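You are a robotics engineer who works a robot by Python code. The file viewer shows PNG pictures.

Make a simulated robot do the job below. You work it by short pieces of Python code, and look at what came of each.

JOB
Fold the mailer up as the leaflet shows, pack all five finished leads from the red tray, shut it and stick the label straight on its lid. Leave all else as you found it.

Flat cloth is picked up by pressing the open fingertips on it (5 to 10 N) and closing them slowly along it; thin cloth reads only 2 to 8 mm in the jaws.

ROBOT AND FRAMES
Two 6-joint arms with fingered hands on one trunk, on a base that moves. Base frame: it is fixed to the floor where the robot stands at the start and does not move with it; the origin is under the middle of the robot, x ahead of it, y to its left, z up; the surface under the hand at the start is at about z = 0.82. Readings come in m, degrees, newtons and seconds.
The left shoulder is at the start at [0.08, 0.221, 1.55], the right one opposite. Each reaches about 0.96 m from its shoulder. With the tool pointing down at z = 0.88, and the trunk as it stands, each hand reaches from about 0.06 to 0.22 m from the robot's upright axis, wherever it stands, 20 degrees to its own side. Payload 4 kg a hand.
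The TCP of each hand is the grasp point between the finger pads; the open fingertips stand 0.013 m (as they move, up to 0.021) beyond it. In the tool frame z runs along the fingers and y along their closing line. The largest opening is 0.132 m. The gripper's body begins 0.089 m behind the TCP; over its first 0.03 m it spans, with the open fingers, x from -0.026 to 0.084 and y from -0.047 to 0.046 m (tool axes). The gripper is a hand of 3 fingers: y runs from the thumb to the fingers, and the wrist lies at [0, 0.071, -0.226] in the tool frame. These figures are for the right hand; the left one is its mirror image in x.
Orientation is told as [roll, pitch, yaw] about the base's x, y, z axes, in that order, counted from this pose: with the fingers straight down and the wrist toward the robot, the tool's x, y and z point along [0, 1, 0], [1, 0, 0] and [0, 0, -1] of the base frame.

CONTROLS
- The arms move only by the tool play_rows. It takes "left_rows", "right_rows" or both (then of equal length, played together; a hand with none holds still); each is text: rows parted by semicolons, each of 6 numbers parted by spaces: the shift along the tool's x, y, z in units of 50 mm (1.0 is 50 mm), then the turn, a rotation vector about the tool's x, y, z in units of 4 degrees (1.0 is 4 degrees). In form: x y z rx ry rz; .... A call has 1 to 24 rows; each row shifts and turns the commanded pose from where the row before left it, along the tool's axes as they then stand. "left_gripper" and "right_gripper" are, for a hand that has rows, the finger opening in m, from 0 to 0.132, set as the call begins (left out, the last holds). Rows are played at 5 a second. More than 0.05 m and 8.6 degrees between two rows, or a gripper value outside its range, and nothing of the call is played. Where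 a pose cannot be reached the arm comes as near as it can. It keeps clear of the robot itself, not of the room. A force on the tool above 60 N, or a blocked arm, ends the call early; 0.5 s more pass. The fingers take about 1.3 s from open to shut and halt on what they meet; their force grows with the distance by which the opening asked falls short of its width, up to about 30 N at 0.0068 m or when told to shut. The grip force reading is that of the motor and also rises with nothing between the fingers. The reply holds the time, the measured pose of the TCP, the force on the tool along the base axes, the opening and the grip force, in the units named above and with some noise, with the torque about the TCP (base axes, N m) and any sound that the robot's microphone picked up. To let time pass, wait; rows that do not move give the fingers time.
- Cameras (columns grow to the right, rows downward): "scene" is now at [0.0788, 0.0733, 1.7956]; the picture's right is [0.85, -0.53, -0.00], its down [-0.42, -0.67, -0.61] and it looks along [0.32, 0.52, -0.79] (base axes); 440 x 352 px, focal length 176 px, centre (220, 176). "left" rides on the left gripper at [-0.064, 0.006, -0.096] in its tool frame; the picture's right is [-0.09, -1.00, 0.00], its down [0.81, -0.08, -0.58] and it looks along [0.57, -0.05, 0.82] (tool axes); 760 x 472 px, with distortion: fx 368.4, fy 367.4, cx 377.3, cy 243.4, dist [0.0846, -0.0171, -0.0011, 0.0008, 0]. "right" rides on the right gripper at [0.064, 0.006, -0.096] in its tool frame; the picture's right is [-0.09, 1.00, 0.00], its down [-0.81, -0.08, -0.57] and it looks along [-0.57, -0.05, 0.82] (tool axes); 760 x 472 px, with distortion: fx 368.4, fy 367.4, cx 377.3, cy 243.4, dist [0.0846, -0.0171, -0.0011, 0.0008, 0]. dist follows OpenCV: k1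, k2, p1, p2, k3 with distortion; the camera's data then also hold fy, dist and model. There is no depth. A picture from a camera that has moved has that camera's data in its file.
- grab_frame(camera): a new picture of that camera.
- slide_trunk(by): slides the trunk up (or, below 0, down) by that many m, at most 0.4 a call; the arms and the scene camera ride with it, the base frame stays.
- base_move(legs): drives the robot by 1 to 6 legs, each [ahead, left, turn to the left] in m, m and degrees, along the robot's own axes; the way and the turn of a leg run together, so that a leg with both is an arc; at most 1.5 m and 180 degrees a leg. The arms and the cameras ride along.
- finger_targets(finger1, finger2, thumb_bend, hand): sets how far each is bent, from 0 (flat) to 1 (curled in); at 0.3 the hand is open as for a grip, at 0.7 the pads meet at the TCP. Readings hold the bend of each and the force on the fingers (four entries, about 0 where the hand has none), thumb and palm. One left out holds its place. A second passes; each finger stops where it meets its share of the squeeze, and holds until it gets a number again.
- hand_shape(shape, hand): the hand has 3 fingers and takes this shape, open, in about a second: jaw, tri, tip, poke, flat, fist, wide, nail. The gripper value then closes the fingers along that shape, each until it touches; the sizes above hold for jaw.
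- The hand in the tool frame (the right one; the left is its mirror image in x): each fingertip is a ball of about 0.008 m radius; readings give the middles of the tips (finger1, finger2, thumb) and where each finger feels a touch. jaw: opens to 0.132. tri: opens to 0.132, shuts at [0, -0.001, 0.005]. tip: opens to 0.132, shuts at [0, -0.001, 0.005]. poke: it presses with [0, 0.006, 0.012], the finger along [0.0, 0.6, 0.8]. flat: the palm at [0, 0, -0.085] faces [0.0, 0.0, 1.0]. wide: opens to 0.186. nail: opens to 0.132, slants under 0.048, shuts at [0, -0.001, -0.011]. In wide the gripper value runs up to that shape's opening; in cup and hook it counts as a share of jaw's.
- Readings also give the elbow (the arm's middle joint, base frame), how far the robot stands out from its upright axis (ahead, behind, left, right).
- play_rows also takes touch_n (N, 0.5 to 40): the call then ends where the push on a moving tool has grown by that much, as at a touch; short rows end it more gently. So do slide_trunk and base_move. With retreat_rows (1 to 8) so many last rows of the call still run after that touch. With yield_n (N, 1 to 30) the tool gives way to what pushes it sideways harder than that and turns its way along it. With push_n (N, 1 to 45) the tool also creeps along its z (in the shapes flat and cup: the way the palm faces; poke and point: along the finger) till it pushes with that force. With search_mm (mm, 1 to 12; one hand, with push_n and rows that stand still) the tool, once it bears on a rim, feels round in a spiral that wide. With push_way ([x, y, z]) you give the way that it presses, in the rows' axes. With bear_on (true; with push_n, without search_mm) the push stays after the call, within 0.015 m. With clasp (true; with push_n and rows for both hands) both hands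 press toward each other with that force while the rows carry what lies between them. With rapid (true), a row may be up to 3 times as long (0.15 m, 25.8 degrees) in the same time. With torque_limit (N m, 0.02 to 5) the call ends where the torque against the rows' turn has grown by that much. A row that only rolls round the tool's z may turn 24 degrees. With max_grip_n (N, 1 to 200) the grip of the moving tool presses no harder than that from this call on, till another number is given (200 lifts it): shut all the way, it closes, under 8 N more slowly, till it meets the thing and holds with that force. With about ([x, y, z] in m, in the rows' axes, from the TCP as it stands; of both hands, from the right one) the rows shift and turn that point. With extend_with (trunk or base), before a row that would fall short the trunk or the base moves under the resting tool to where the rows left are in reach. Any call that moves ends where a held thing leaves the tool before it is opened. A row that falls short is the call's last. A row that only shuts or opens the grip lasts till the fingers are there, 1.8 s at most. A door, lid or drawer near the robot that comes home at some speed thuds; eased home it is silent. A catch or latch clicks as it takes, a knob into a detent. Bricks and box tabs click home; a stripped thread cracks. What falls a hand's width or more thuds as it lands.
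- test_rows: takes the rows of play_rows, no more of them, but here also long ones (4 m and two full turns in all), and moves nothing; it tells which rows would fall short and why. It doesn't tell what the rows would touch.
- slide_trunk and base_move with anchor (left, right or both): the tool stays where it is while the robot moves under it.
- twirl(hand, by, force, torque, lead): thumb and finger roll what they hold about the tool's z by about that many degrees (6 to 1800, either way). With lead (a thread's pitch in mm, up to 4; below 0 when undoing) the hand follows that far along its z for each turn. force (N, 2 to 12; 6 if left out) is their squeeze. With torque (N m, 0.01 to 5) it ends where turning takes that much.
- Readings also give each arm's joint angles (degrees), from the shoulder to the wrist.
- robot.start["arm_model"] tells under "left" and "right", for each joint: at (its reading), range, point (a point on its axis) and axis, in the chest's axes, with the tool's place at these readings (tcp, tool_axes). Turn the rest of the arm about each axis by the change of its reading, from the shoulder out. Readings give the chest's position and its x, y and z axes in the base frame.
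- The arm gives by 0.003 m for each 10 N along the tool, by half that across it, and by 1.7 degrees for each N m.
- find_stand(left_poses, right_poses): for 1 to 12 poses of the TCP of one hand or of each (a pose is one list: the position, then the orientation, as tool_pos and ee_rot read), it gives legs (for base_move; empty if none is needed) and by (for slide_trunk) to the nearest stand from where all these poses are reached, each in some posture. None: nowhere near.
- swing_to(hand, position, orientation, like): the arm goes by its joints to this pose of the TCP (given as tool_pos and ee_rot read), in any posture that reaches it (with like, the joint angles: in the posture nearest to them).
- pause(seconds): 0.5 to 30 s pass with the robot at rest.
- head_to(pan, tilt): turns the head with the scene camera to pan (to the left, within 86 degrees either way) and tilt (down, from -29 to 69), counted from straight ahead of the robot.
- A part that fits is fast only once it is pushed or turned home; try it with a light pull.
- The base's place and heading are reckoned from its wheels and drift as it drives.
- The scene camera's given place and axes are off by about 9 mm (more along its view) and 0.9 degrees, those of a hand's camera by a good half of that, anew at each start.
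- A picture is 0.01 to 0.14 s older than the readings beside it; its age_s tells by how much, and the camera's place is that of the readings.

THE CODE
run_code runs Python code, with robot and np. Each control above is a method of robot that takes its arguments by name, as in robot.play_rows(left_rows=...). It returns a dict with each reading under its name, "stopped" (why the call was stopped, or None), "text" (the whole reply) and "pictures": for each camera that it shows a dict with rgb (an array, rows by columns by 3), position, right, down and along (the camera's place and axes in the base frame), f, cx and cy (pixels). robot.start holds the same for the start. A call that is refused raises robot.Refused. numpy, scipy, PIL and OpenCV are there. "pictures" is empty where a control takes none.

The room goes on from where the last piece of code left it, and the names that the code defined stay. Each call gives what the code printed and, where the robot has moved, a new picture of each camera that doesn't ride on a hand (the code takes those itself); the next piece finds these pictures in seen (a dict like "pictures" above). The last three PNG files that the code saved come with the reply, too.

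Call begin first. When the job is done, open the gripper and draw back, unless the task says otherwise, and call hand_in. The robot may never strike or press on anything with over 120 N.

Request:
begin()

```text
The code runs in /workdir/runs/start0.
t: 0.0
left_tool_pos: [0.4008, 0.5499, 0.917]
left_ee_rot: [0.0, 0.1, 0.0]
left_ft_force: [-0.3, 0.5, -0.3]
left_moment: [-0.03, -0.01, 0.01]
left_finger_gap: 0.132
left_gripper_force: 0.1
left_shape: jaw
left_bend: [0.3, 0.3, 0.3]
left_finger forces: [0.0, 0.1, 0.1, 0.0, 0.0, 0.0]
left_fingertips: [[-0.0123, 0.0741, 0.0049], [0.0115, 0.074, 0.0047], [-0.0001, -0.075, 0.0036]]
left_joint angles: [40.1, 21.1, 0.0, 63.8, -27.1, -114.9, -45.1]
left_elbow: [0.207, 0.3313, 1.2127]
right_tool_pos: [0.5754, 0.0299, 0.9771]
right_ee_rot: [-0.2, 0.2, 0.0]
right_ft_force: [0.5, -0.1, 0.6]
right_moment: [-0.04, 0.01, 0.01]
right_finger_gap: 0.1317
right_gripper_force: 0.0
right_shape: jaw
right_bend: [0.3, 0.3, 0.3]
right_finger forces: [0.0, 0.0, 0.0, 0.0, 0.0, 0.0]
right_fingertips: [[0.012, 0.0741, 0.0045], [-0.012, 0.0742, 0.0045], [0.0, -0.0747, 0.0035]]
right_joint angles: [-23.8, 43.6, 0.0, 35.7, 16.7, -115.7, 26.1]
right_elbow: [0.342, -0.1021, 1.3038]
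trunk travel left (down, up): [-0.802, 0.038]
robot x, y, heading: [0.0004, -0.0015, -0.1]
stands out: [0.711, 0.29, 0.606, 0.313]
chest position: [0.0044, 0.0028, 1.5496]
chest axes: [[1.0, 0.0, -0.0029], [0.0, 1.0, -0.0016], [0.0029, 0.0016, 1.0]]
head pan, tilt: [58.2, 52.0]
at 0 s; pictures: scene
```

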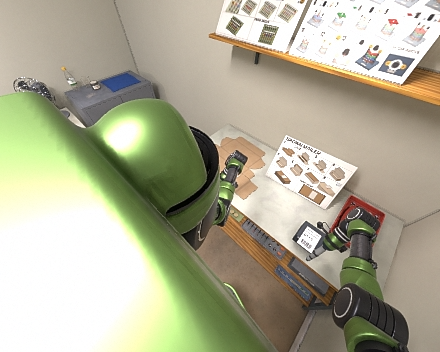

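```python
from PIL import Image
import cv2, json
def save(p,name,scale=1):
    im=Image.fromarray(p['rgb'].astype(np.uint8))
    if scale!=1: im=im.resize((int(im.width*scale),int(im.height*scale)),Image.LANCZOS)
    im.save(name)
print(robot.start.keys())
print(robot.start['arm_model'])
for c in ['scene','left','right']:
    r=robot.grab_frame(camera=c)
    p=r['pictures'][c]
    print({k:v for k,v in p.items() if k!='rgb'})
    save(p,c+'.png',3 if c=='scene' else 1.5)
```

```text
dict_keys(['stopped', 'text', 't', 'left_tool_pos', 'left_ee_rot', 'left_ft_force', 'left_moment', 'left_finger_gap', 'left_gripper_force', 'left_shape', 'left_bend', 'left_finger forces', 'left_fingertips', 'left_joint angles', 'left_elbow', 'right_tool_pos', 'right_ee_rot', 'right_ft_force', 'right_moment', 'right_finger_gap', 'right_gripper_force', 'right_shape', 'right_bend', 'right_finger forces', 'right_fingertips', 'right_joint angles', 'right_elbow', 'trunk travel left (down, up)', 'robot x, y, heading', 'stands out', 'chest position', 'chest axes', 'head pan, tilt', 'pictures', 'arm_model'])
{'left': {'at': [40.15, 21.13, 0.0, 63.8, -27.14, -114.86, -45.05], 'range': [[-107.0, 107.0], [-66.0, 124.0], [0.0, 0.0], [2.0, 147.0], [-164.0, 164.0], [-115.0, 115.0], [-172.0, 172.0]], 'point': [[0.0753, 0.2183, 0.1043], [0.0756, 0.2184, 0.0007], [0.1069, 0.2447, -0.1041], [0.2069, 0.3289, -0.3348], [0.2878, 0.3971, -0.382], [0.465, 0.5465, -0.4017], [0.4202, 0.5466, -0.4556]], 'axis': [[-0.0029, -0.0016, 1.0], [0.6447, -0.7644, 0.0007], [0.0, 0.0, 0.0], [0.6447, -0.7644, 0.0007], [-0.7617, -0.6424, 0.085], [0.5443, -0.7055, -0.4539], [0.6392, -0.0016, 0.769]], 'slides': [False, False, False, False, False, False, False], 'tcp': [0.3953, 0.547, -0.6277], 'tool_axes': [[0.0, 1.0, 0.0021], [1.0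, 0.0, 0.0047], [0.0047, 0.0021, -1.0]]}, 'right': {'at': [-23.84, 43.64, 0.0, 35.66, 16.74, -115.73, 26.14], 'range': [[-107.0, 107.0], [-66.0, 124.0], [0.0, 0.0], [2.0, 147.0], [-164.0, 164.0], [-115.0, 115.0], [-172.0, 172.0]], 'point': [[0.0753, -0.2234, 0.1036], [0.0756, -0.2232, 0.0], [0.1468, -0.1917, -0.0811], [0.3381, -0.1072, -0.2442], [0.4302, -0.0665, -0.3015], [0.6394, 0.026, -0.3439], [0.5946, 0.0261, -0.3977]], 'axis': [[0.0029, 0.0016, -1.0], [0.4042, -0.9147, -0.0003], [0.0, 0.0, 0.0], [0.4042, -0.9147, -0.0003], [0.8993, 0.3974, -0.1823], [0.3389, -0.8971, -0.2835], [-0.6393, 0.0015, -0.7689]], 'slides': [False, False, False, False, False, False, False], 'tcp': [0.5697, 0.0264, -0.5698], 'tool_axes': [[-0.0001, 1.0, 0.002], [1.0, 0.0001, 0.0045], [0.0045, 0.002, -1.0]]}}
{'position': array([0.0788, 0.0733, 1.7956]), 'right': array([ 0.85  , -0.5268, -0.0016]), 'down': array([-0.4172, -0.6712, -0.6127]), 'along': array([ 0.3217,  0.5215, -0.7903]), 'f': 175.8, 'cx': 220.0, 'cy': 176.0, 'age_s': 0.045}
{'position': array([0.4062, 0.4853, 1.0144]), 'right': array([-0.9957, -0.0926,  0.0015]), 'down': array([-0.075 ,  0.8153,  0.5741]), 'along': array([-0.0544,  0.5715, -0.8188]), 'f': 368.4, 'cx': 377.3, 'cy': 243.4, 'fy': 367.4, 'dist': array([ 0.0846, -0.0171, -0.0011,  0.0008,  0.    ]), 'model': 'radial', 'age_s': 0.033}
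{'position': array([0.5821, 0.095 , 1.0734]), 'right': array([ 0.9957, -0.093 , -0.0015]), 'down': array([-0.0751, -0.8139,  0.5761]), 'along': array([-0.0547, -0.5735, -0.8174]), 'f': 368.4, 'cx': 377.3, 'cy': 243.4, 'fy': 367.4, 'dist': array([ 0.0846, -0.0171, -0.0011,  0.0008,  0.    ]), 'model': 'radial', 'age_s': 0.046}
at 0 s; pictures: scene.png, left.png, right.png
```

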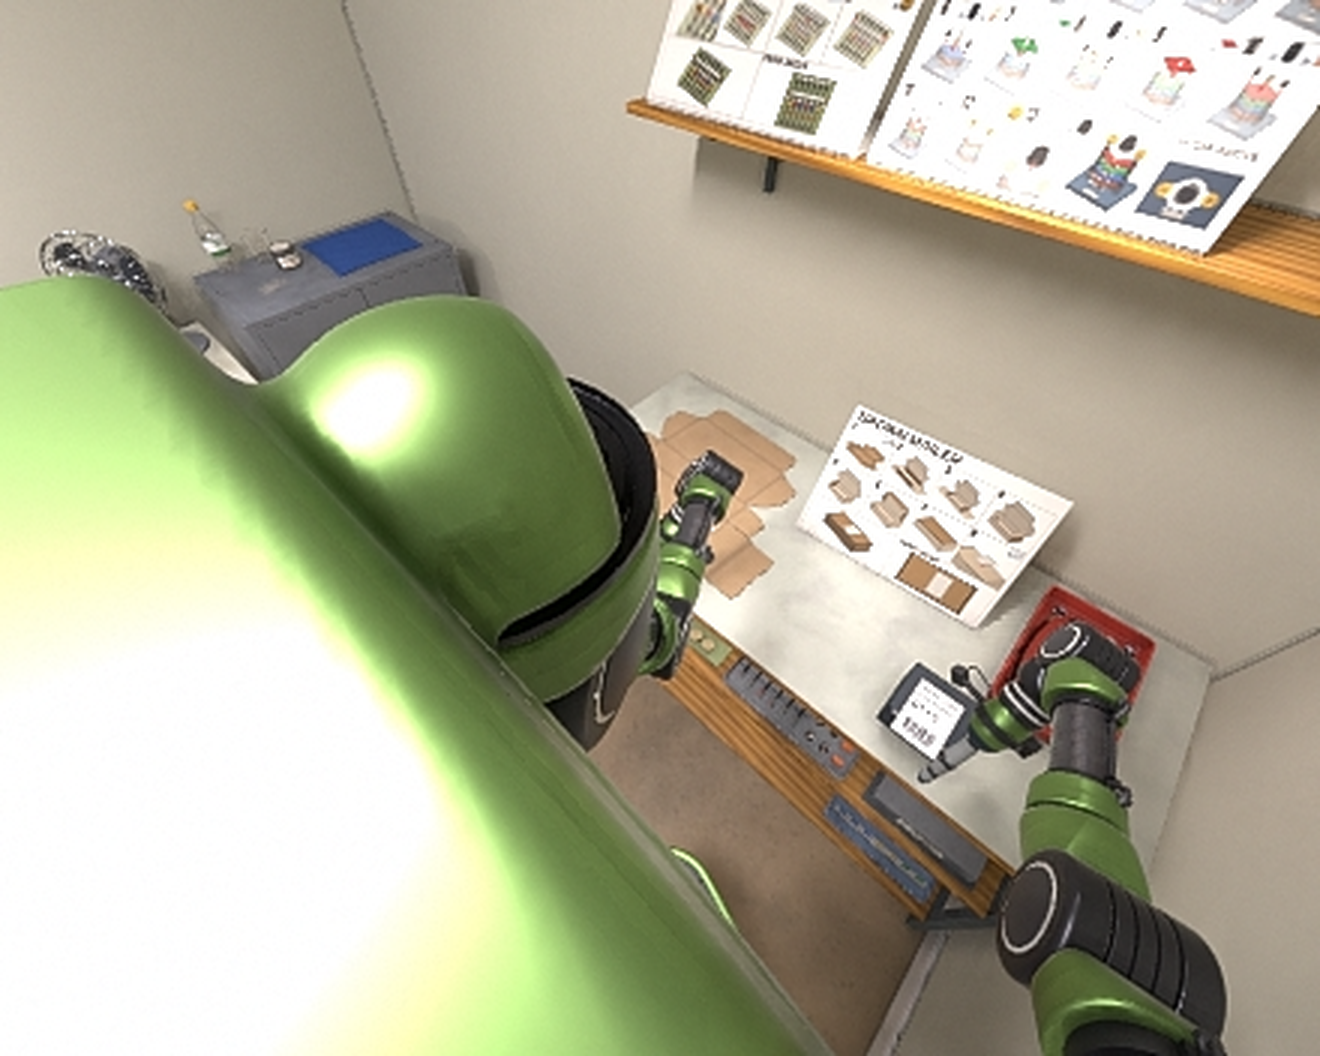

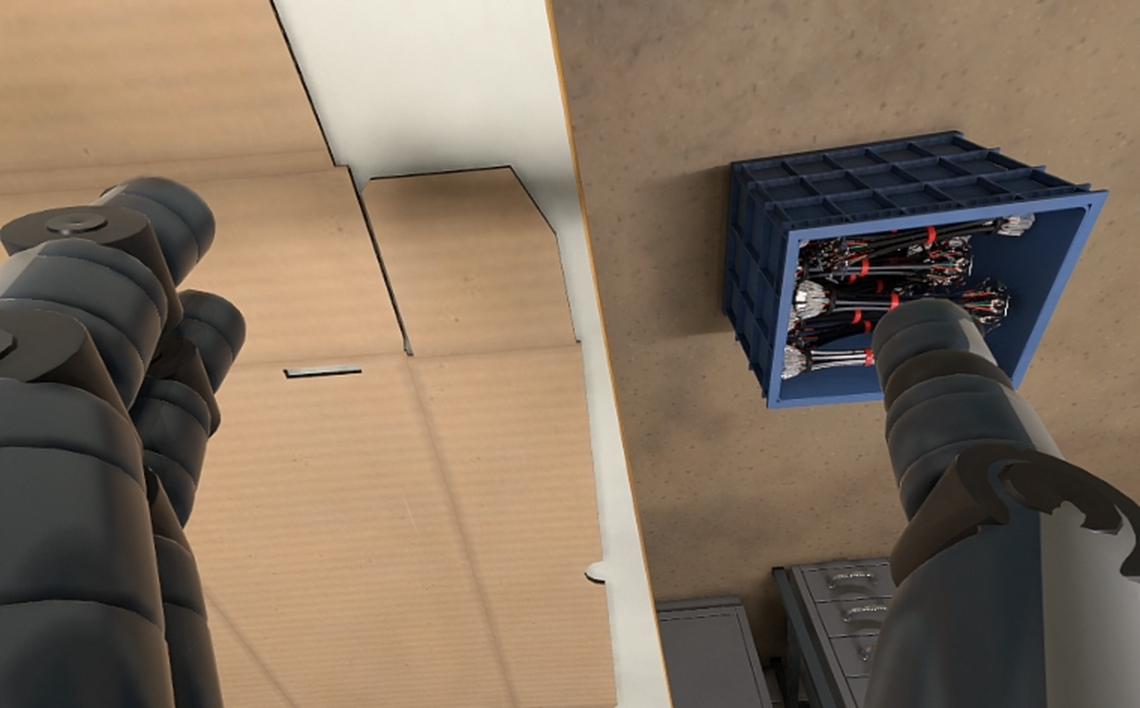

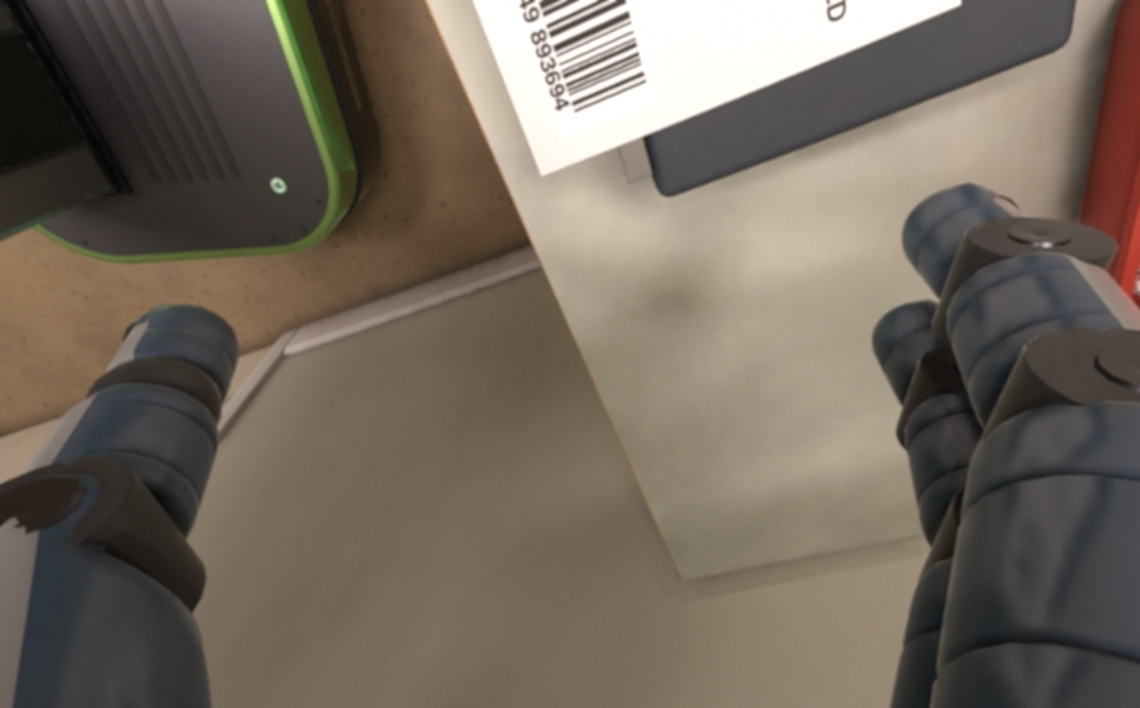

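```python
from scipy.spatial.transform import Rotation as Rot
import time
R0=np.array([[0,1,0],[1,0,0],[0,0,-1]],float).T
def rpy2R(rpy): return Rot.from_euler('xyz',rpy,degrees=True).as_matrix()@R0
def R2rpy(R): return Rot.from_matrix(R@R0.T).as_euler('xyz',degrees=True)
def ray(p,u,v):
    if 'dist' in p:
        K=np.array([[p['f'],0,p['cx']],[0,p['fy'],p['cy']],[0,0,1]])
        x,y=cv2.undistortPoints(np.array([[[u,v]]],float),K,np.array(p['dist'],float))[0,0]
    else:
        x=(u-p['cx'])/p['f']; y=(v-p['cy'])/p['f']
    d=np.array(p['along'])+x*np.array(p['right'])+y*np.array(p['down'])
    return np.array(p['position'],float),d/np.linalg.norm(d)
def bp(p,u,v,z):
    o,d=ray(p,u,v); return o+d*(z-o[2])/d[2]
def proj(p,P):
    P=np.atleast_2d(np.array(P,float))-p['position']
    c=np.stack([P@p['right'],P@p['down'],P@p['along']],1)
    if 'dist' in p:
        K=np.array([[p['f'],0,p['cx']],[0,p['fy'],p['cy']],[0,0,1]])
        return cv2.projectPoints(c,np.zeros(3),np.zeros(3),K,np.array(p['dist'],float))[0][:,0]
    return np.stack([p['cx']+p['f']*c[:,0]/c[:,2],p['cy']+p['f']*c[:,1]/c[:,2]],1)
def tri(obs):
    A=np.zeros((3,3));b=np.zeros(3)
    rs=[ray(*o) for o in obs]
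    for o,d in rs:
        M=np.eye(3)-np.outer(d,d);A+=M;b+=M@o
    P=np.linalg.solve(A,b)
    return P,[round(float(np.linalg.norm(np.cross(P-o,d))),4) for o,d in rs]
def grab(c): return robot.grab_frame(camera=c)['pictures'][c]
np.set_printoptions(precision=4,suppress=True,linewidth=160)
S=grab('scene');L=grab('left');Rr=grab('right')
print('edge L',bp(L,550/1.5,0,.82),bp(L,668/1.5,705/1.5,.82))
print('edge R',bp(Rr,428/1.5,0,.82),bp(Rr,683/1.5,577/1.5,.82))
for n,(u,v) in dict(backL=(690,372),backR=(1215,665),leafBL=(800,527),leafBR=(977,627),tray1=(1055,587),tray2=(1157,643),label=(927,712),m1=(733,598),m2=(795,460),m3=(720,410)).items():
    print(n,bp(S,u/3,v/3,.82))
```

```text
edge L [0.4098 0.4938 0.82  ] [0.2924 0.913  0.82  ]
edge R [0.5293 0.0883 0.82  ] [ 0.6348 -0.2862  0.82  ]
backL [0.8691 1.1785 0.82  ]
backR [ 1.2151 -0.1393  0.82  ]
leafBL [0.7561 0.5465 0.82  ]
leafBR [0.8908 0.1582 0.82  ]
tray1 [1.1129 0.1321 0.82  ]
tray2 [ 1.1665 -0.0546  0.82  ]
label [0.6676 0.0933 0.82  ]
m1 [0.5085 0.4756 0.82  ]
m2 [0.8918 0.7219 0.82  ]
m3 [0.8429 0.9867 0.82  ]
at 0 s; pictures: none, as the robot has not moved
```

```python
TH=15.9
RB=Rot.from_euler('z',TH,degrees=True).as_matrix()  # bench->base
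ST={}
def upd(r):
    global last
    last=r
    for h in ['left','right']:
        if h+'_tool_pos' in r:
            ST[h]=(RB.T@np.array(r[h+'_tool_pos']),RB.T@rpy2R(r[h+'_ee_rot']))
    return r
def cvt(p):
    p=dict(p)
    for k in ['position','right','down','along']: p[k]=RB.T@np.array(p[k])
    return p
def grab(c):
    r=robot.grab_frame(camera=c); upd(r)
    return cvt(r['pictures'][c])
def F(h): return RB.T@np.array(last[h+'_ft_force'])
def info(hs=('left','right')):
    if isinstance(hs,str): hs=[hs]
    for h in hs:
        p,R=ST[h]
        print(h,'p',p,'rpy',R2rpy(R).round(1),'F',F(h).round(1),'gap',last[h+'_finger_gap'],'gf',last[h+'_gripper_force'],'ff',last[h+'_finger forces'],'q',last[h+'_joint angles'])
    if last.get('stopped'): print('STOPPED:',last['stopped'])
    for k in last:
        if 'sound' in k or 'heard' in k: print(k,last[k])
def rows_from(poses,start):
    out=[];p0,Ra=start
    for p,R in poses:
        t=Ra.T@(p-p0)/0.05
        rv=np.degrees(Rot.from_matrix(Ra.T@R).as_rotvec())/4
        out.append(' '.join('%.5f'%v for v in list(t)+list(rv)))
        p0,Ra=p,R
    return out
def interp(a,b,n):
    rv=Rot.from_matrix(a[1].T@b[1]).as_rotvec()
    return [(a[0]+(b[0]-a[0])*i/n,a[1]@Rot.from_rotvec(rv*i/n).as_matrix()) for i in range(1,n+1)]
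def nsteps(a,b,dp=0.03,da=7):
    ang=np.degrees(Rot.from_matrix(a[1].T@b[1]).magnitude())
    return max(1,int(np.ceil(np.linalg.norm(b[0]-a[0])/dp-1e-6)),int(np.ceil(ang/da-1e-6)))
def mk(h,p=None,R=None,d=None):
    p0,Ra=ST[h]
    if p is None: p=p0
    p=np.array(p,float)
    if d is not None: p=p+np.array(d,float)
    if R is None: R=Ra
    R=np.array(R,float)
    if R.shape==(3,): R=rpy2R(R)
    return p,R
def play(paths,grip=None,quiet=False,**kw):
    # paths: dict hand -> list of poses (bench frame), from the measured pose
    n=max(len(v) for v in paths.values())
    rows={}
    for h,v in paths.items():
        v=list(v)+[v[-1]]*(n-len(v))
        rows[h]=rows_from(v,ST[h])
    for i in range(0,n,24):
        a={h+'_rows':'; '.join(rows[h][i:i+24]) for h in rows}
        if grip and i==0:
            for h,g in grip.items(): a[h+'_gripper']=g
        r=upd(robot.play_rows(**a,**kw))
        if r['stopped']: break
    if not quiet: info(list(paths))
    return r
def move(h,p=None,R=None,d=None,g=None,dp=0.03,da=7,n=None,hold=0,**kw):
    b=mk(h,p,R,d)
    path=interp(ST[h],b,n or nsteps(ST[h],b,dp,da))+[b]*hold
    return play({h:path},grip=None if g is None else {h:g},**kw)
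def move2(l,r,gl=None,gr=None,dp=0.03,da=7,**kw):
    n=max(nsteps(ST['left'],l,dp,da),nsteps(ST['right'],r,dp,da))
    g={}
    if gl is not None:g['left']=gl
    if gr is not None:g['right']=gr
    return play({'left':interp(ST['left'],l,n),'right':interp(ST['right'],r,n)},grip=g,**kw)
def tobase(p,R):
    R=np.array(R,float)
    if R.shape==(3,): R=rpy2R(R)
    return list(map(float,RB@np.array(p,float))),list(map(float,R2rpy(RB@R)))
def test(h,p,R):
    b=mk(h,p,R)
    r=robot.test_rows(**{h+'_rows':'; '.join(rows_from([b],ST[h]))})
    print(r['text'])
def robpos():
    x,y,hd=last['robot x, y, heading']; return (RB.T@np.array([x,y,0]))[:2],hd-TH
upd(robot.start)
info()
r=move2(mk('left',d=[0,0,0.18]),mk('right',d=[0,0,0.12]))
print(r['text'])
```

```text
left p [0.5361 0.4191 0.917 ] rpy [  0.    0.1 -15.9] F [-0.2  0.6 -0.3] gap 0.132 gf 0.1 ff [0.0, 0.1, 0.1, 0.0, 0.0, 0.0] q [40.1, 21.1, 0.0, 63.8, -27.1, -114.9, -45.1]
right p [ 0.5616 -0.1289  0.9771] rpy [ -0.2   0.2 -15.9] F [ 0.5 -0.2  0.6] gap 0.1317 gf 0.0 ff [0.0, 0.0, 0.0, 0.0, 0.0, 0.0] q [-23.8, 43.6, 0.0, 35.7, 16.7, -115.7, 26.1]
left p [0.5348 0.4188 0.9219] rpy [  0.    0.1 -15.9] F [ 0.4  0.9 -0.3] gap 0.132 gf 0.1 ff [0.1, 0.1, 0.0, 0.0, 0.0, 0.0] q [40.2, 21.0, 0.0, 64.6, -27.3, -115.5, -45.5]
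right p [ 0.5621 -0.1291  0.9778] rpy [ -0.2   0.2 -15.9] F [-0.2  0.2  0.1] gap 0.1317 gf 0.1 ff [0.0, 0.0, 0.0, 0.0, 0.0, 0.0] q [-23.8, 43.8, 0.0, 35.5, 16.7, -115.8, 26.1]
t: 1.2
left_tool_pos: [0.3996, 0.5493, 0.9219]
left_ee_rot: [0.0, 0.1, 0.0]
left_ft_force: [0.1, 1.0, -0.3]
left_moment: [0.0, 0.01, -0.01]
left_finger_gap: 0.132
left_gripper_force: 0.1
left_shape: jaw
left_bend: [0.3, 0.3, 0.3]
left_finger forces: [0.1, 0.1, 0.0, 0.0, 0.0, 0.0]
left_fingertips: [[-0.0123, 0.0741, 0.0049], [0.0115, 0.074, 0.0047], [-0.0001, -0.075, 0.0036]]
left_joint angles: [40.2, 21.0, 0.0, 64.6, -27.3, -115.5, -45.5]
left_elbow: [0.2121, 0.3301, 1.2117]
left hand out of reach, approached as far as the arm can: row 1 (row 1: joint 5 at its end (1 is at the shoulder); short by 0.028 m and 0.0 degrees)
right_tool_pos: [0.576, 0.0298, 0.9778]
right_ee_rot: [-0.2, 0.2, 0.0]
right_ft_force: [-0.2, 0.1, 0.1]
right_moment: [0.03, 0.0, -0.02]
right_finger_gap: 0.1317
right_gripper_force: 0.1
right_shape: jaw
right_bend: [0.3, 0.3, 0.3]
right_finger forces: [0.0, 0.0, 0.0, 0.0, 0.0, 0.0]
right_fingertips: [[0.012, 0.0741, 0.0045], [-0.012, 0.0742, 0.0045], [0.0, -0.0747, 0.0035]]
right_joint angles: [-23.8, 43.8, 0.0, 35.5, 16.7, -115.8, 26.1]
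right_elbow: [0.3473, -0.1021, 1.3055]
right hand out of reach, approached as far as the arm can: row 1 (row 1: joint 5 at its end (1 is at the shoulder); short by 0.02 m and 0.0 degrees)
left joints allow a turn about the tool's z of: [120.0, 0.0]
right joints allow a turn about the tool's z of: [140.0, -200.0]
trunk travel left (down, up): [-0.802, 0.038]
robot x, y, heading: [0.0004, -0.0015, -0.1]
stands out: [0.712, 0.29, 0.606, 0.313]
chest position: [0.0045, 0.0029, 1.5496]
chest axes: [[1.0, 0.0, -0.0029], [0.0, 1.0, -0.0016], [0.0029, 0.0016, 1.0]]
head pan, tilt: [58.2, 52.0]
at 1 s; pictures: scene
```

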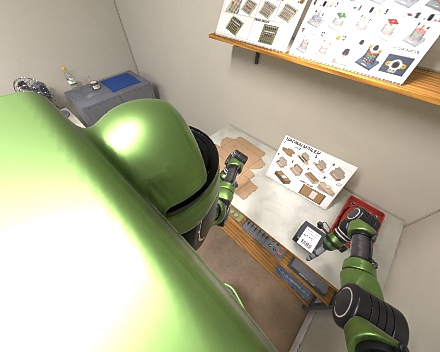

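```python
from scipy.optimize import least_squares
AM=robot.start['arm_model']
JI=[0,1,3,4,5,6]
def rotm(ax,a):
    x,y,z=ax;c=np.cos(a);s=np.sin(a);C=1-c
    return np.array([[c+x*x*C,x*y*C-z*s,x*z*C+y*s],[y*x*C+z*s,c+y*y*C,y*z*C-x*s],[z*x*C-y*s,z*y*C+x*s,c+z*z*C]])
MD={}
for h in AM:
    m=AM[h]
    U,_,Vt=np.linalg.svd(np.array(m['tool_axes']).T)
    MD[h]=dict(at=np.array(m['at'])[JI],rng=np.array(m['range'])[JI],pt=np.array(m['point'])[JI],ax=np.array([np.array(m['axis'][i])/np.linalg.norm(m['axis'][i]) for i in JI]),tcp=np.array(m['tcp']),R=U@Vt)
def fkc(h,q,jac=False):
    m=MD[h];R=np.eye(3);t=np.zeros(3);pts=[];axs=[]
    for i in range(6):
        pts.append(R@m['pt'][i]+t);axs.append(R@m['ax'][i])
        Ri=rotm(m['ax'][i],np.radians(q[i]-m['at'][i]));ti=m['pt'][i]-Ri@m['pt'][i]
        t=R@ti+t;R=R@Ri
    p=R@m['tcp']+t
    if jac:
        axs=np.array(axs);pts=np.array(pts)
        return p,R@m['R'],np.vstack([np.cross(axs,p-pts).T,axs.T]),pts
    return p,R@m['R']
def chest():
    return RB.T@np.array(last['chest position']),RB.T@np.array(last['chest axes']).T
def curq(h): return np.array(last[h+'_joint angles'])[JI]
def ik1(h,p,R,q0,ch=None,it=60):
    cp,cR=ch or chest()
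    pc=cR.T@(p-cp);Rc=cR.T@R
    q=np.array(q0,float);rng=MD[h]['rng']
    for k in range(it):
        pp,RR,J,_=fkc(h,q,True)
        e=np.r_[pc-pp,0.3*Rot.from_matrix(Rc@RR.T).as_rotvec()]
        if np.linalg.norm(e)<2e-4: break
        J=J.copy();J[3:]*=0.3
        dq=np.degrees(J.T@np.linalg.solve(J@J.T+1e-4*np.eye(6),e))
        mx=np.abs(dq).max()
        if mx>25:dq*=25/mx
        q=np.clip(q+dq,rng[:,0],rng[:,1])
    return q,np.linalg.norm(e)
def margin(h,q):
    rng=MD[h]['rng'];return float(np.minimum(q-rng[:,0],rng[:,1]-q).min())
def ikall(h,p,R,ch=None,n=20):
    R=np.array(R,float)
    if R.shape==(3,): R=rpy2R(R)
    p=np.array(p,float)
    sols=[];rng=MD[h]['rng'];rs=np.random.RandomState(0)
    for k in range(n):
        q0=curq(h) if k==0 else np.r_[rs.uniform(-40,40),rs.uniform(-10,60),rs.uniform(30,110),rs.uniform(-160,160),rs.uniform(-110,110),rs.uniform(-170,170)]
        q,e=ik1(h,p,R,q0,ch,40)
        if e<1e-3 and not any(np.abs(q-s).max()<3 for s in sols): sols.append(q)
    return sols
for h in ['left','right']:
    p,R=fkc(h,curq(h));cp,cR=chest();print(cp+cR@p,ST[h][0],R2rpy(cR@R))
    print(h,'zero pose',fkc(h,np.array([0,0,90,0,0,0]),True)[3],fkc(h,np.array([0,0,90,0,0,0])))
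ch0=(np.array([0,0,1.55]),np.eye(3))
for rpy in [[0,0,0],[0,-30,0],[0,-60,0],[0,0,90],[0,0,-90],[0,0,180],[0,0,45]]:
    for p in [[0.4,-0.1,0.85],[0.55,-0.1,0.85],[0.55,-0.1,1.1]]:
        print(rpy,p,[s.round(0).tolist() for s in ikall('right',p,rpy,ch0,10)])
```

```text
[0.5327 0.419  0.9235] [0.5348 0.4188 0.9219] [ -0.0548  -0.0618 -15.9164]
left zero pose [[ 0.0753  0.2183  0.1043]
 [ 0.0756  0.2184  0.0007]
 [ 0.1146  0.219  -0.3741]
 [ 0.2241  0.2191 -0.4118]
 [ 0.4567  0.2191 -0.411 ]
 [ 0.5268  0.2191 -0.4108]] (array([ 0.6748,  0.219 , -0.3195]), array([[ 0.0001, -0.6451,  0.7641],
       [ 1.    , -0.0012, -0.0011],
       [ 0.0016,  0.7641,  0.6451]]))
[ 0.5589 -0.13    0.979 ] [ 0.5621 -0.1291  0.9778] [ -0.011   -0.0447 -15.8763]
right zero pose [[ 0.0753 -0.2234  0.1036]
 [ 0.0756 -0.2232  0.    ]
 [ 0.1146 -0.2227 -0.3748]
 [ 0.2242 -0.2226 -0.4125]
 [ 0.4568 -0.2226 -0.4118]
 [ 0.5268 -0.2226 -0.4116]] (array([ 0.6748, -0.2228, -0.3203]), array([[ 0.0001, -0.645 ,  0.7642],
       [ 1.    , -0.0012, -0.0012],
       [ 0.0017,  0.7642,  0.645 ]]))
[0, 0, 0] [0.4, -0.1, 0.85] []
[0, 0, 0] [0.55, -0.1, 0.85] []
[0, 0, 0] [0.55, -0.1, 1.1] []
[0, -30, 0] [0.4, -0.1, 0.85] [[-24.0, -11.0, 91.0, 4.0, -90.0, 24.0]]
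[0, -30, 0] [0.55, -0.1, 0.85] [[-16.0, 12.0, 66.0, 3.0, -87.0, 16.0]]
[0, -30, 0] [0.55, -0.1, 1.1] []
[0, -60, 0] [0.4, -0.1, 0.85] [[-37.0, -21.0, 89.0, -15.0, -53.0, 44.0]]
[0, -60, 0] [0.55, -0.1, 0.85] [[-21.0, -2.0, 72.0, -9.0, -52.0, 26.0]]
[0, -60, 0] [0.55, -0.1, 1.1] [[-21.0, -5.0, 118.0, -7.0, -95.0, 20.0]]
[0, 0, 90] [0.4, -0.1, 0.85] [[-31.0, 1.0, 78.0, -34.0, -101.0, -59.0], [-31.0, 1.0, 78.0, 146.0, 101.0, 121.0]]
[0, 0, 90] [0.55, -0.1, 0.85] [[-22.0, 27.0, 41.0, -37.0, -87.0, -60.0], [-22.0, 27.0, 41.0, 143.0, 87.0, 120.0]]
[0, 0, 90] [0.55, -0.1, 1.1] []
[0, 0, -90] [0.4, -0.1, 0.85] [[-9.0, -6.0, 86.0, 41.0, -76.0, 90.0], [-9.0, -6.0, 86.0, -139.0, 76.0, -90.0]]
[0, 0, -90] [0.55, -0.1, 0.85] [[-6.0, 19.0, 54.0, 42.0, -74.0, 84.0], [-6.0, 19.0, 54.0, -138.0, 74.0, -96.0]]
[0, 0, -90] [0.55, -0.1, 1.1] [[-6.0, 18.0, 98.0, 42.0, -106.0, 112.0], [-6.0, 18.0, 98.0, -138.0, 106.0, -68.0]]
[0, 0, 180] [0.4, -0.1, 0.85] [[-26.0, -13.0, 92.0, -23.0, -45.0, -142.0], [-26.0, -13.0, 92.0, 156.0, 45.0, 38.0]]
[0, 0, 180] [0.55, -0.1, 0.85] [[-17.0, 9.0, 69.0, -17.0, -40.0, -154.0], [-17.0, 9.0, 69.0, 163.0, 40.0, 26.0]]
[0, 0, 180] [0.55, -0.1, 1.1] [[-17.0, 10.0, 109.0, -11.0, -81.0, -165.0]]
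[0, 0, 45] [0.4, -0.1, 0.85] []
[0, 0, 45] [0.55, -0.1, 0.85] []
[0, 0, 45] [0.55, -0.1, 1.1] []
at 1 s; pictures: none, as the robot has not moved
```

```python
def mkR(z,y):
    z=np.array(z,float);z/=np.linalg.norm(z);y=np.array(y,float);y=y-z*(y@z);y/=np.linalg.norm(y)
    return np.stack([np.cross(y,z),y,z],1)
def Rw(axis,deg): return Rot.from_rotvec(np.radians(deg)*np.array(axis,float)/np.linalg.norm(axis)).as_matrix()
def chk(h,poses,q0=None,ch=None,verbose=True):
    q=curq(h) if q0 is None else np.array(q0,float);worst=999;bad=[]
    for i,(p,R) in enumerate(poses):
        q,e=ik1(h,p,R,q,ch)
        worst=min(worst,margin(h,q))
        if e>1.5e-3: bad.append((i,round(float(e),3)))
    if verbose: print(h,'end q',q.round(0),'margin',round(worst,1),'bad',bad)
    return q,worst,bad
def path(h,*targets,dp=0.03,da=7,start=None):
    a=start or ST[h];out=[]
    for b in targets:
        b=(np.array(b[0],float),b[1])
        out+=interp(a,b,nsteps(a,b,dp,da));a=b
    return out
pr=path('right',(np.array([0.56,-0.129,0.99]),rpy2R([0,-20,-16])),(np.array([0.56,-0.10,1.08]),mkR([0.6,0,-0.8],[0,1,0])))
pl=path('left',(np.array([0.535,0.419,0.95]),rpy2R([0,-20,-16])),(np.array([0.52,0.36,1.08]),mkR([0.6,0,-0.8],[0,-1,0])))
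chk('right',pr);chk('left',pl)
```

```text
right end q [-43.  13.  95. -51. -94. -60.] margin 0.0 bad [(0, 0.011), (1, 0.005), (4, 0.008), (5, 0.015), (6, 0.019), (7, 0.021), (8, 0.019), (9, 0.015), (10, 0.008)]
left end q [ 38. -16. 126. -28. -65. -97.] margin 1.1 bad []
at 1 s; pictures: none, as the robot has not moved
```

```python
pr=path('right',(np.array([0.56,-0.129,0.985]),rpy2R([0,-30,-16])),(np.array([0.56,-0.129,1.03]),rpy2R([0,-50,-10])),(np.array([0.56,-0.10,1.08]),mkR([0.7,0,-0.7],[0,1,0])))
pl=path('left',(np.array([0.535,0.419,0.95]),rpy2R([0,-25,-16])),(np.array([0.52,0.36,1.08]),mkR([0.6,0,-0.8],[0,-1,0])))
a=chk('right',pr);b=chk('left',pl)
print(min(p[2] for p,R in pr))
r=play({'left':pl,'right':pr})
print([l for l in r['text'].split('\n') if 'reach' in l])
upd(robot.head_to(pan=25,tilt=45))
save(grab('left'),'left.png',1.5);save(grab('right'),'right.png',1.5)
```

```text
right end q [-44.   9.  97. -55. -89. -52.] margin 0.0 bad [(0, 0.007)]
left end q [ 38. -16. 126. -28. -65. -97.] margin 1.3 bad []
0.97924
left p [0.536  0.4192 0.9283] rpy [ -0.2  -6.3 -16. ] F [ 0.7 -0.6  0.7] gap 0.132 gf 0.3 ff [0.0, 0.0, 0.1, 0.1, 0.0, 0.1] q [42.1, 17.2, 0.0, 72.5, -23.8, -114.0, -47.2]
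right p [ 0.5625 -0.13    0.976 ] rpy [ -0.3  -0.7 -15.9] F [-0.2  0.7  0.7] gap 0.1317 gf 0.1 ff [0.0, 0.1, 0.0, 0.0, 0.0, 0.0] q [-24.1, 43.1, 0.0, 36.9, 16.3, -115.5, 26.5]
['right hand out of reach, approached as far as the arm can: row 1 (row 1: joint 5 at its end (1 is at the shoulder); short by 0.003 m and 5.0 degrees)']
at 3 s; pictures: scene, left.png, right.png
```

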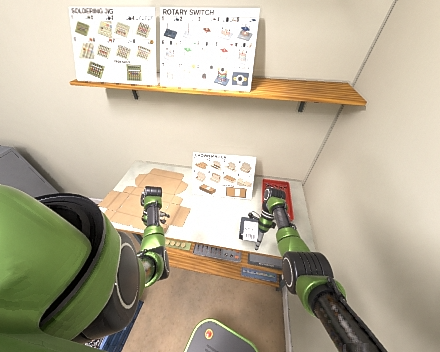

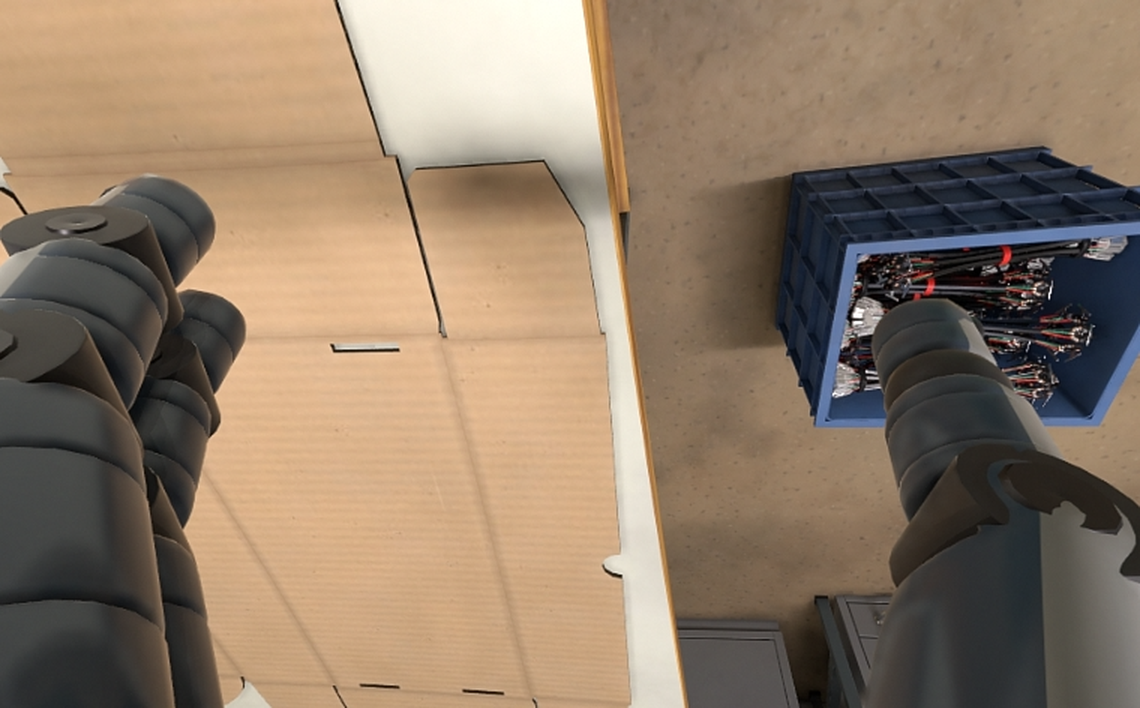

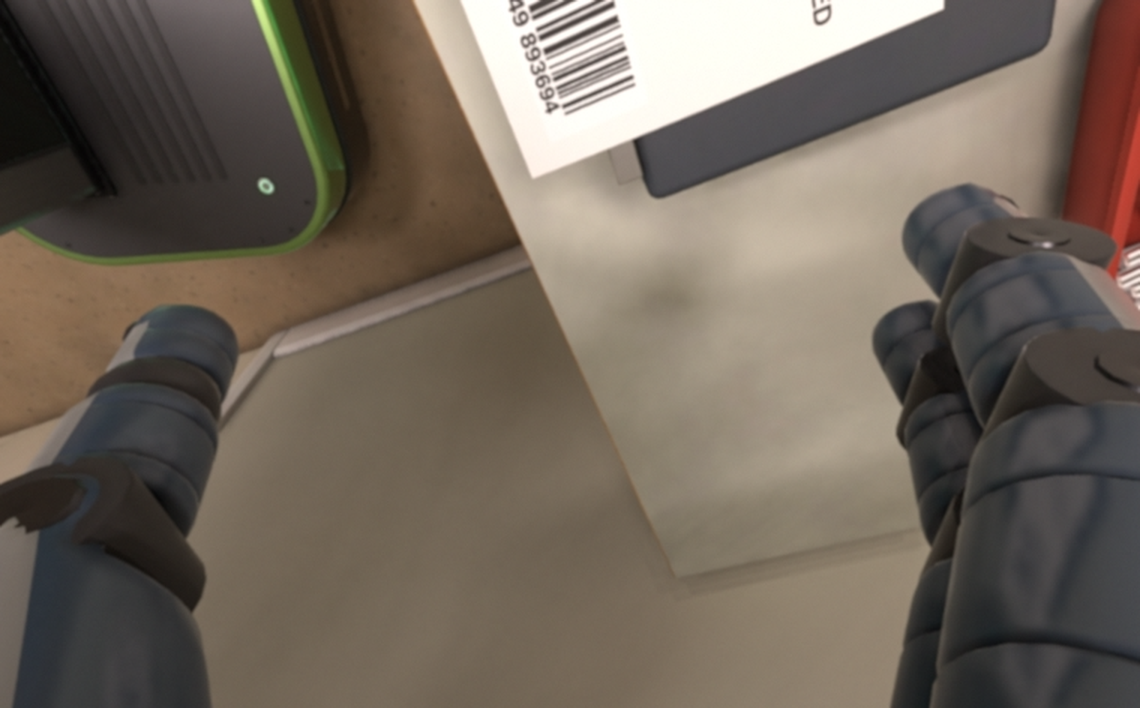

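```python
def fk(h,q,ch=None):
    cp,cR=ch or chest();p,R=fkc(h,q);return cp+cR@p,cR@R
def jpath(h,p,R,q1=None,dp=0.035,da=7.5,verbose=True):
    b=mk(h,p,R);q0=curq(h)
    if q1 is None:
        s=ikall(h,b[0],b[1]); 
        if not s: raise Exception('no IK')
        q1=min(s,key=lambda q:np.abs(q-q0).max())
    else:
        q1,e=ik1(h,b[0],b[1],q1)
        assert e<1e-3
    f0=fk(h,q0);off=ST[h][0]-f0[0]
    N=200;dense=[]
    for i in range(1,N+1):
        pp,RR=fk(h,q0+(q1-q0)*i/N);dense.append((pp+off*(1-i/N),RR))
    dense[-1]=b
    out=[];a=ST[h]
    for i,x in enumerate(dense):
        if i==N-1 or nsteps(a,dense[i+1],dp,da)>1: out.append(x);a=x
    if verbose:
        P=np.array([o[0] for o in out]);print(h,'q1',q1.round(0),'n',len(out),'min',P.min(0),'max',P.max(0))
    return out
def short(r):
    for l in r['text'].split('\n'):
        if 'reach' in l or 'short' in l or 'sound' in l or 'heard' in l or 'stopped' in l: print('!!',l)
_play=play
def play(paths,grip=None,quiet=False,**kw):
    n=max(len(v) for v in paths.values())
    rows={}
    for h,v in paths.items():
        v=list(v)+[v[-1]]*(n-len(v))
        rows[h]=rows_from(v,ST[h])
    for i in range(0,n,24):
        a={h+'_rows':'; '.join(rows[h][i:i+24]) for h in rows}
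        if grip and i==0:
            for h,g in grip.items(): a[h+'_gripper']=g
        r=upd(robot.play_rows(**a,**kw)); short(r)
        if r['stopped'] or 'out of reach' in r['text']: break
    if not quiet: info(list(paths))
    return r
pr=jpath('right',[0.56,-0.10,1.08],mkR([0.7,0,-0.7],[0,1,0]))
pl=jpath('left',[0.52,0.36,1.08],mkR([0.6,0,-0.8],[0,-1,0]))
r=play({'left':pl,'right':pr})
save(grab('left'),'left.png',1.5);save(grab('right'),'right.png',1.5)
```

```text
Traceback (most recent call last):
  File "code7", line 42, in <module>
    pr=jpath('right',[0.56,-0.10,1.08],mkR([0.7,0,-0.7],[0,1,0]))
  File "code7", line 5, in jpath
    b=mk(h,p,R);q0=curq(h)
                   ~~~~^^^
  File "code4", line 26, in curq
    def curq(h): return np.array(last[h+'_joint angles'])[JI]
                                 ~~~~^^^^^^^^^^^^^^^^^^^
KeyError: 'right_joint angles'
at 3 s; pictures: none, as the robot has not moved
```

```python
print(last.keys(), last['text'])
def grab(c):
    r=robot.grab_frame(camera=c)
    return cvt(r['pictures'][c])
upd(robot.pause(seconds=0.5))
pr=jpath('right',[0.56,-0.10,1.08],mkR([0.7,0,-0.7],[0,1,0]))
pl=jpath('left',[0.52,0.36,1.08],mkR([0.6,0,-0.8],[0,-1,0]))
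r=play({'left':pl,'right':pr})
save(grab('left'),'left.png',1.5);save(grab('right'),'right.png',1.5)
```

```text
dict_keys(['stopped', 'text', 'taken', 'pictures']) taken
right q1 [-44.   9.  97. -55. -89. -52.] n 17 min [ 0.56   -0.1276  0.9654] max [ 0.5996 -0.0958  1.08  ]
left q1 [ 38. -16. 126. -28. -65. -97.] n 12 min [0.52   0.36   0.9296] max [0.5462 0.4149 1.08  ]
left p [0.5188 0.3614 1.0796] rpy [ 36.9   0.  -89.9] F [ 0.2 -0.5 -0.2] gap 0.132 gf 0.1 ff [0.0, 0.0, 0.0, 0.0, 0.0, 0.0] q [38.1, -16.7, 0.0, 126.7, -27.6, -65.0, -97.0]
right p [ 0.5601 -0.0984  1.0785] rpy [-45.   -0.2  90.1] F [0.7 0.6 0.5] gap 0.1317 gf 0.0 ff [0.1, 0.1, 0.0, 0.0, 0.1, 0.0] q [-44.2, 8.7, 0.0, 96.7, -55.3, -88.5, -51.8]
at 8 s; pictures: scene, left.png, right.png
```

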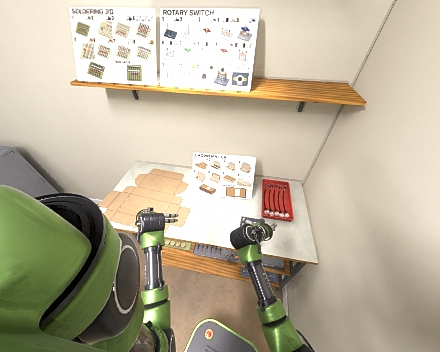

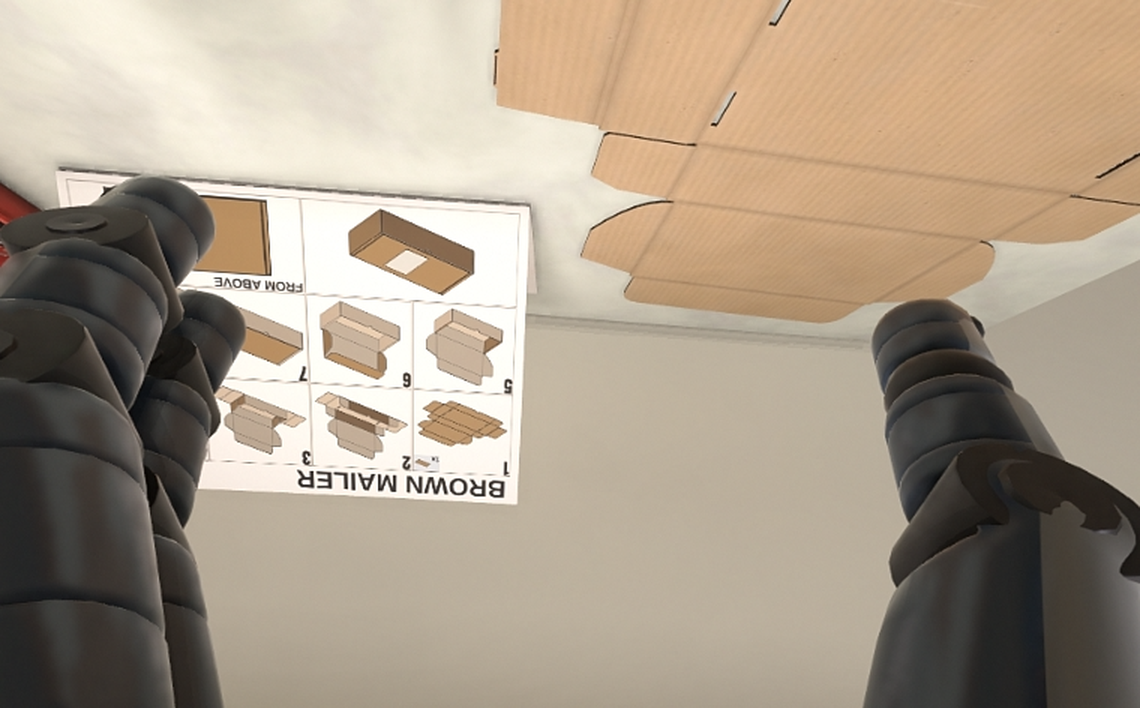

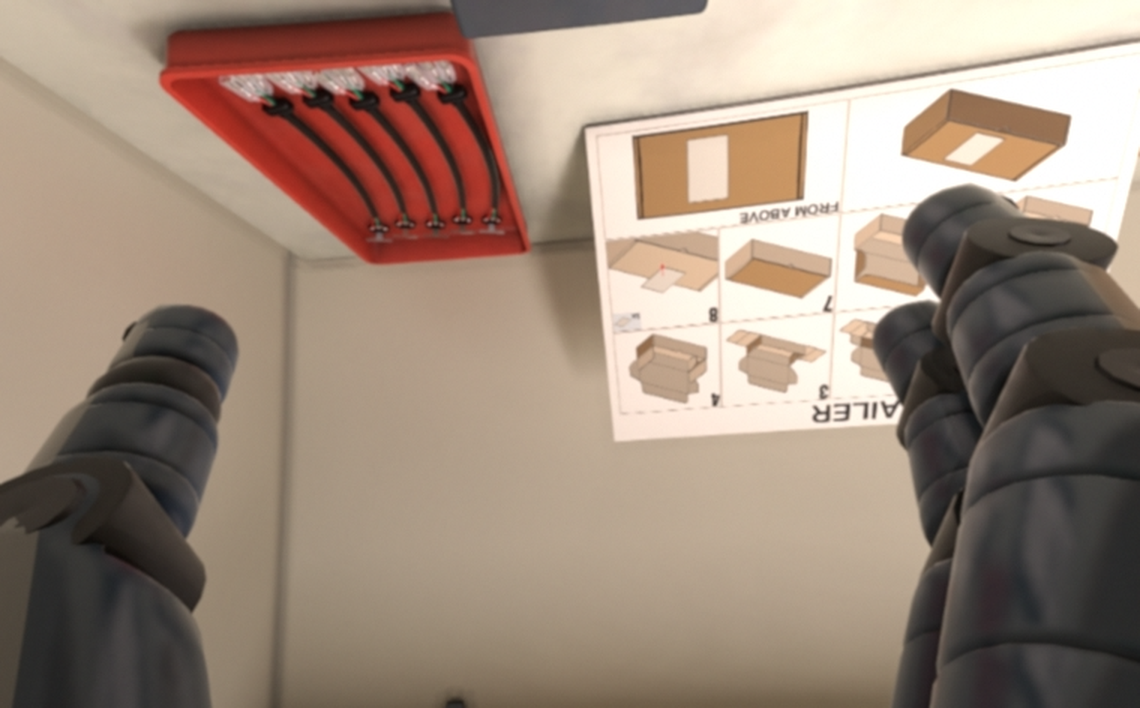

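```python
L=grab('left');Rr=grab('right');S=grab('scene')
print('leaf BR',tri([(L,57/1.5,168/1.5),(Rr,585/1.5,127/1.5)]))
print('leaf BL',bp(L,530/1.5,205/1.5,.82))
print('leaf TR',tri([(S,255,157),(Rr,614/1.5,441/1.5)]))
print('leaf TL',tri([(S,192,152),(L,518/1.5,503/1.5)]))
print('wall',bp(L,530/1.5,320/1.5,.82),bp(L,865/1.5,345/1.5,.82),bp(Rr,295/1.5,262/1.5,.82))
print('tray',bp(Rr,163/1.5,75/1.5,.86),bp(Rr,475/1.5,60/1.5,.86),bp(Rr,370/1.5,263/1.5,.86),bp(Rr,528/1.5,250/1.5,.86))
upd(robot.head_to(pan=80,tilt=50)); save(grab('scene'),'s1.png',2)
upd(robot.head_to(pan=-50,tilt=55)); save(grab('scene'),'s2.png',2)
upd(robot.head_to(pan=16,tilt=62)); save(grab('scene'),'s3.png',2)
```

```text
leaf BR (array([ 0.8888, -0.0844,  0.8162]), [0.0013, 0.0013])
leaf BL [0.8576 0.3376 0.82  ]
leaf TR (array([ 1.0413, -0.0776,  1.0824]), [0.0003, 0.0003])
leaf TL (array([1.0352, 0.3455, 1.0771]), [0.001, 0.001])
wall [1.1354 0.3409 0.82  ] [1.1317 0.8171 0.82  ] [ 1.1199 -0.4675  0.82  ]
tray [ 0.7382 -0.33    0.86  ] [ 0.7465 -0.1489  0.86  ] [ 1.0438 -0.3389  0.86  ] [ 1.0445 -0.1571  0.86  ]
at 14 s; pictures: scene, s1.png, s2.png, s3.png
```

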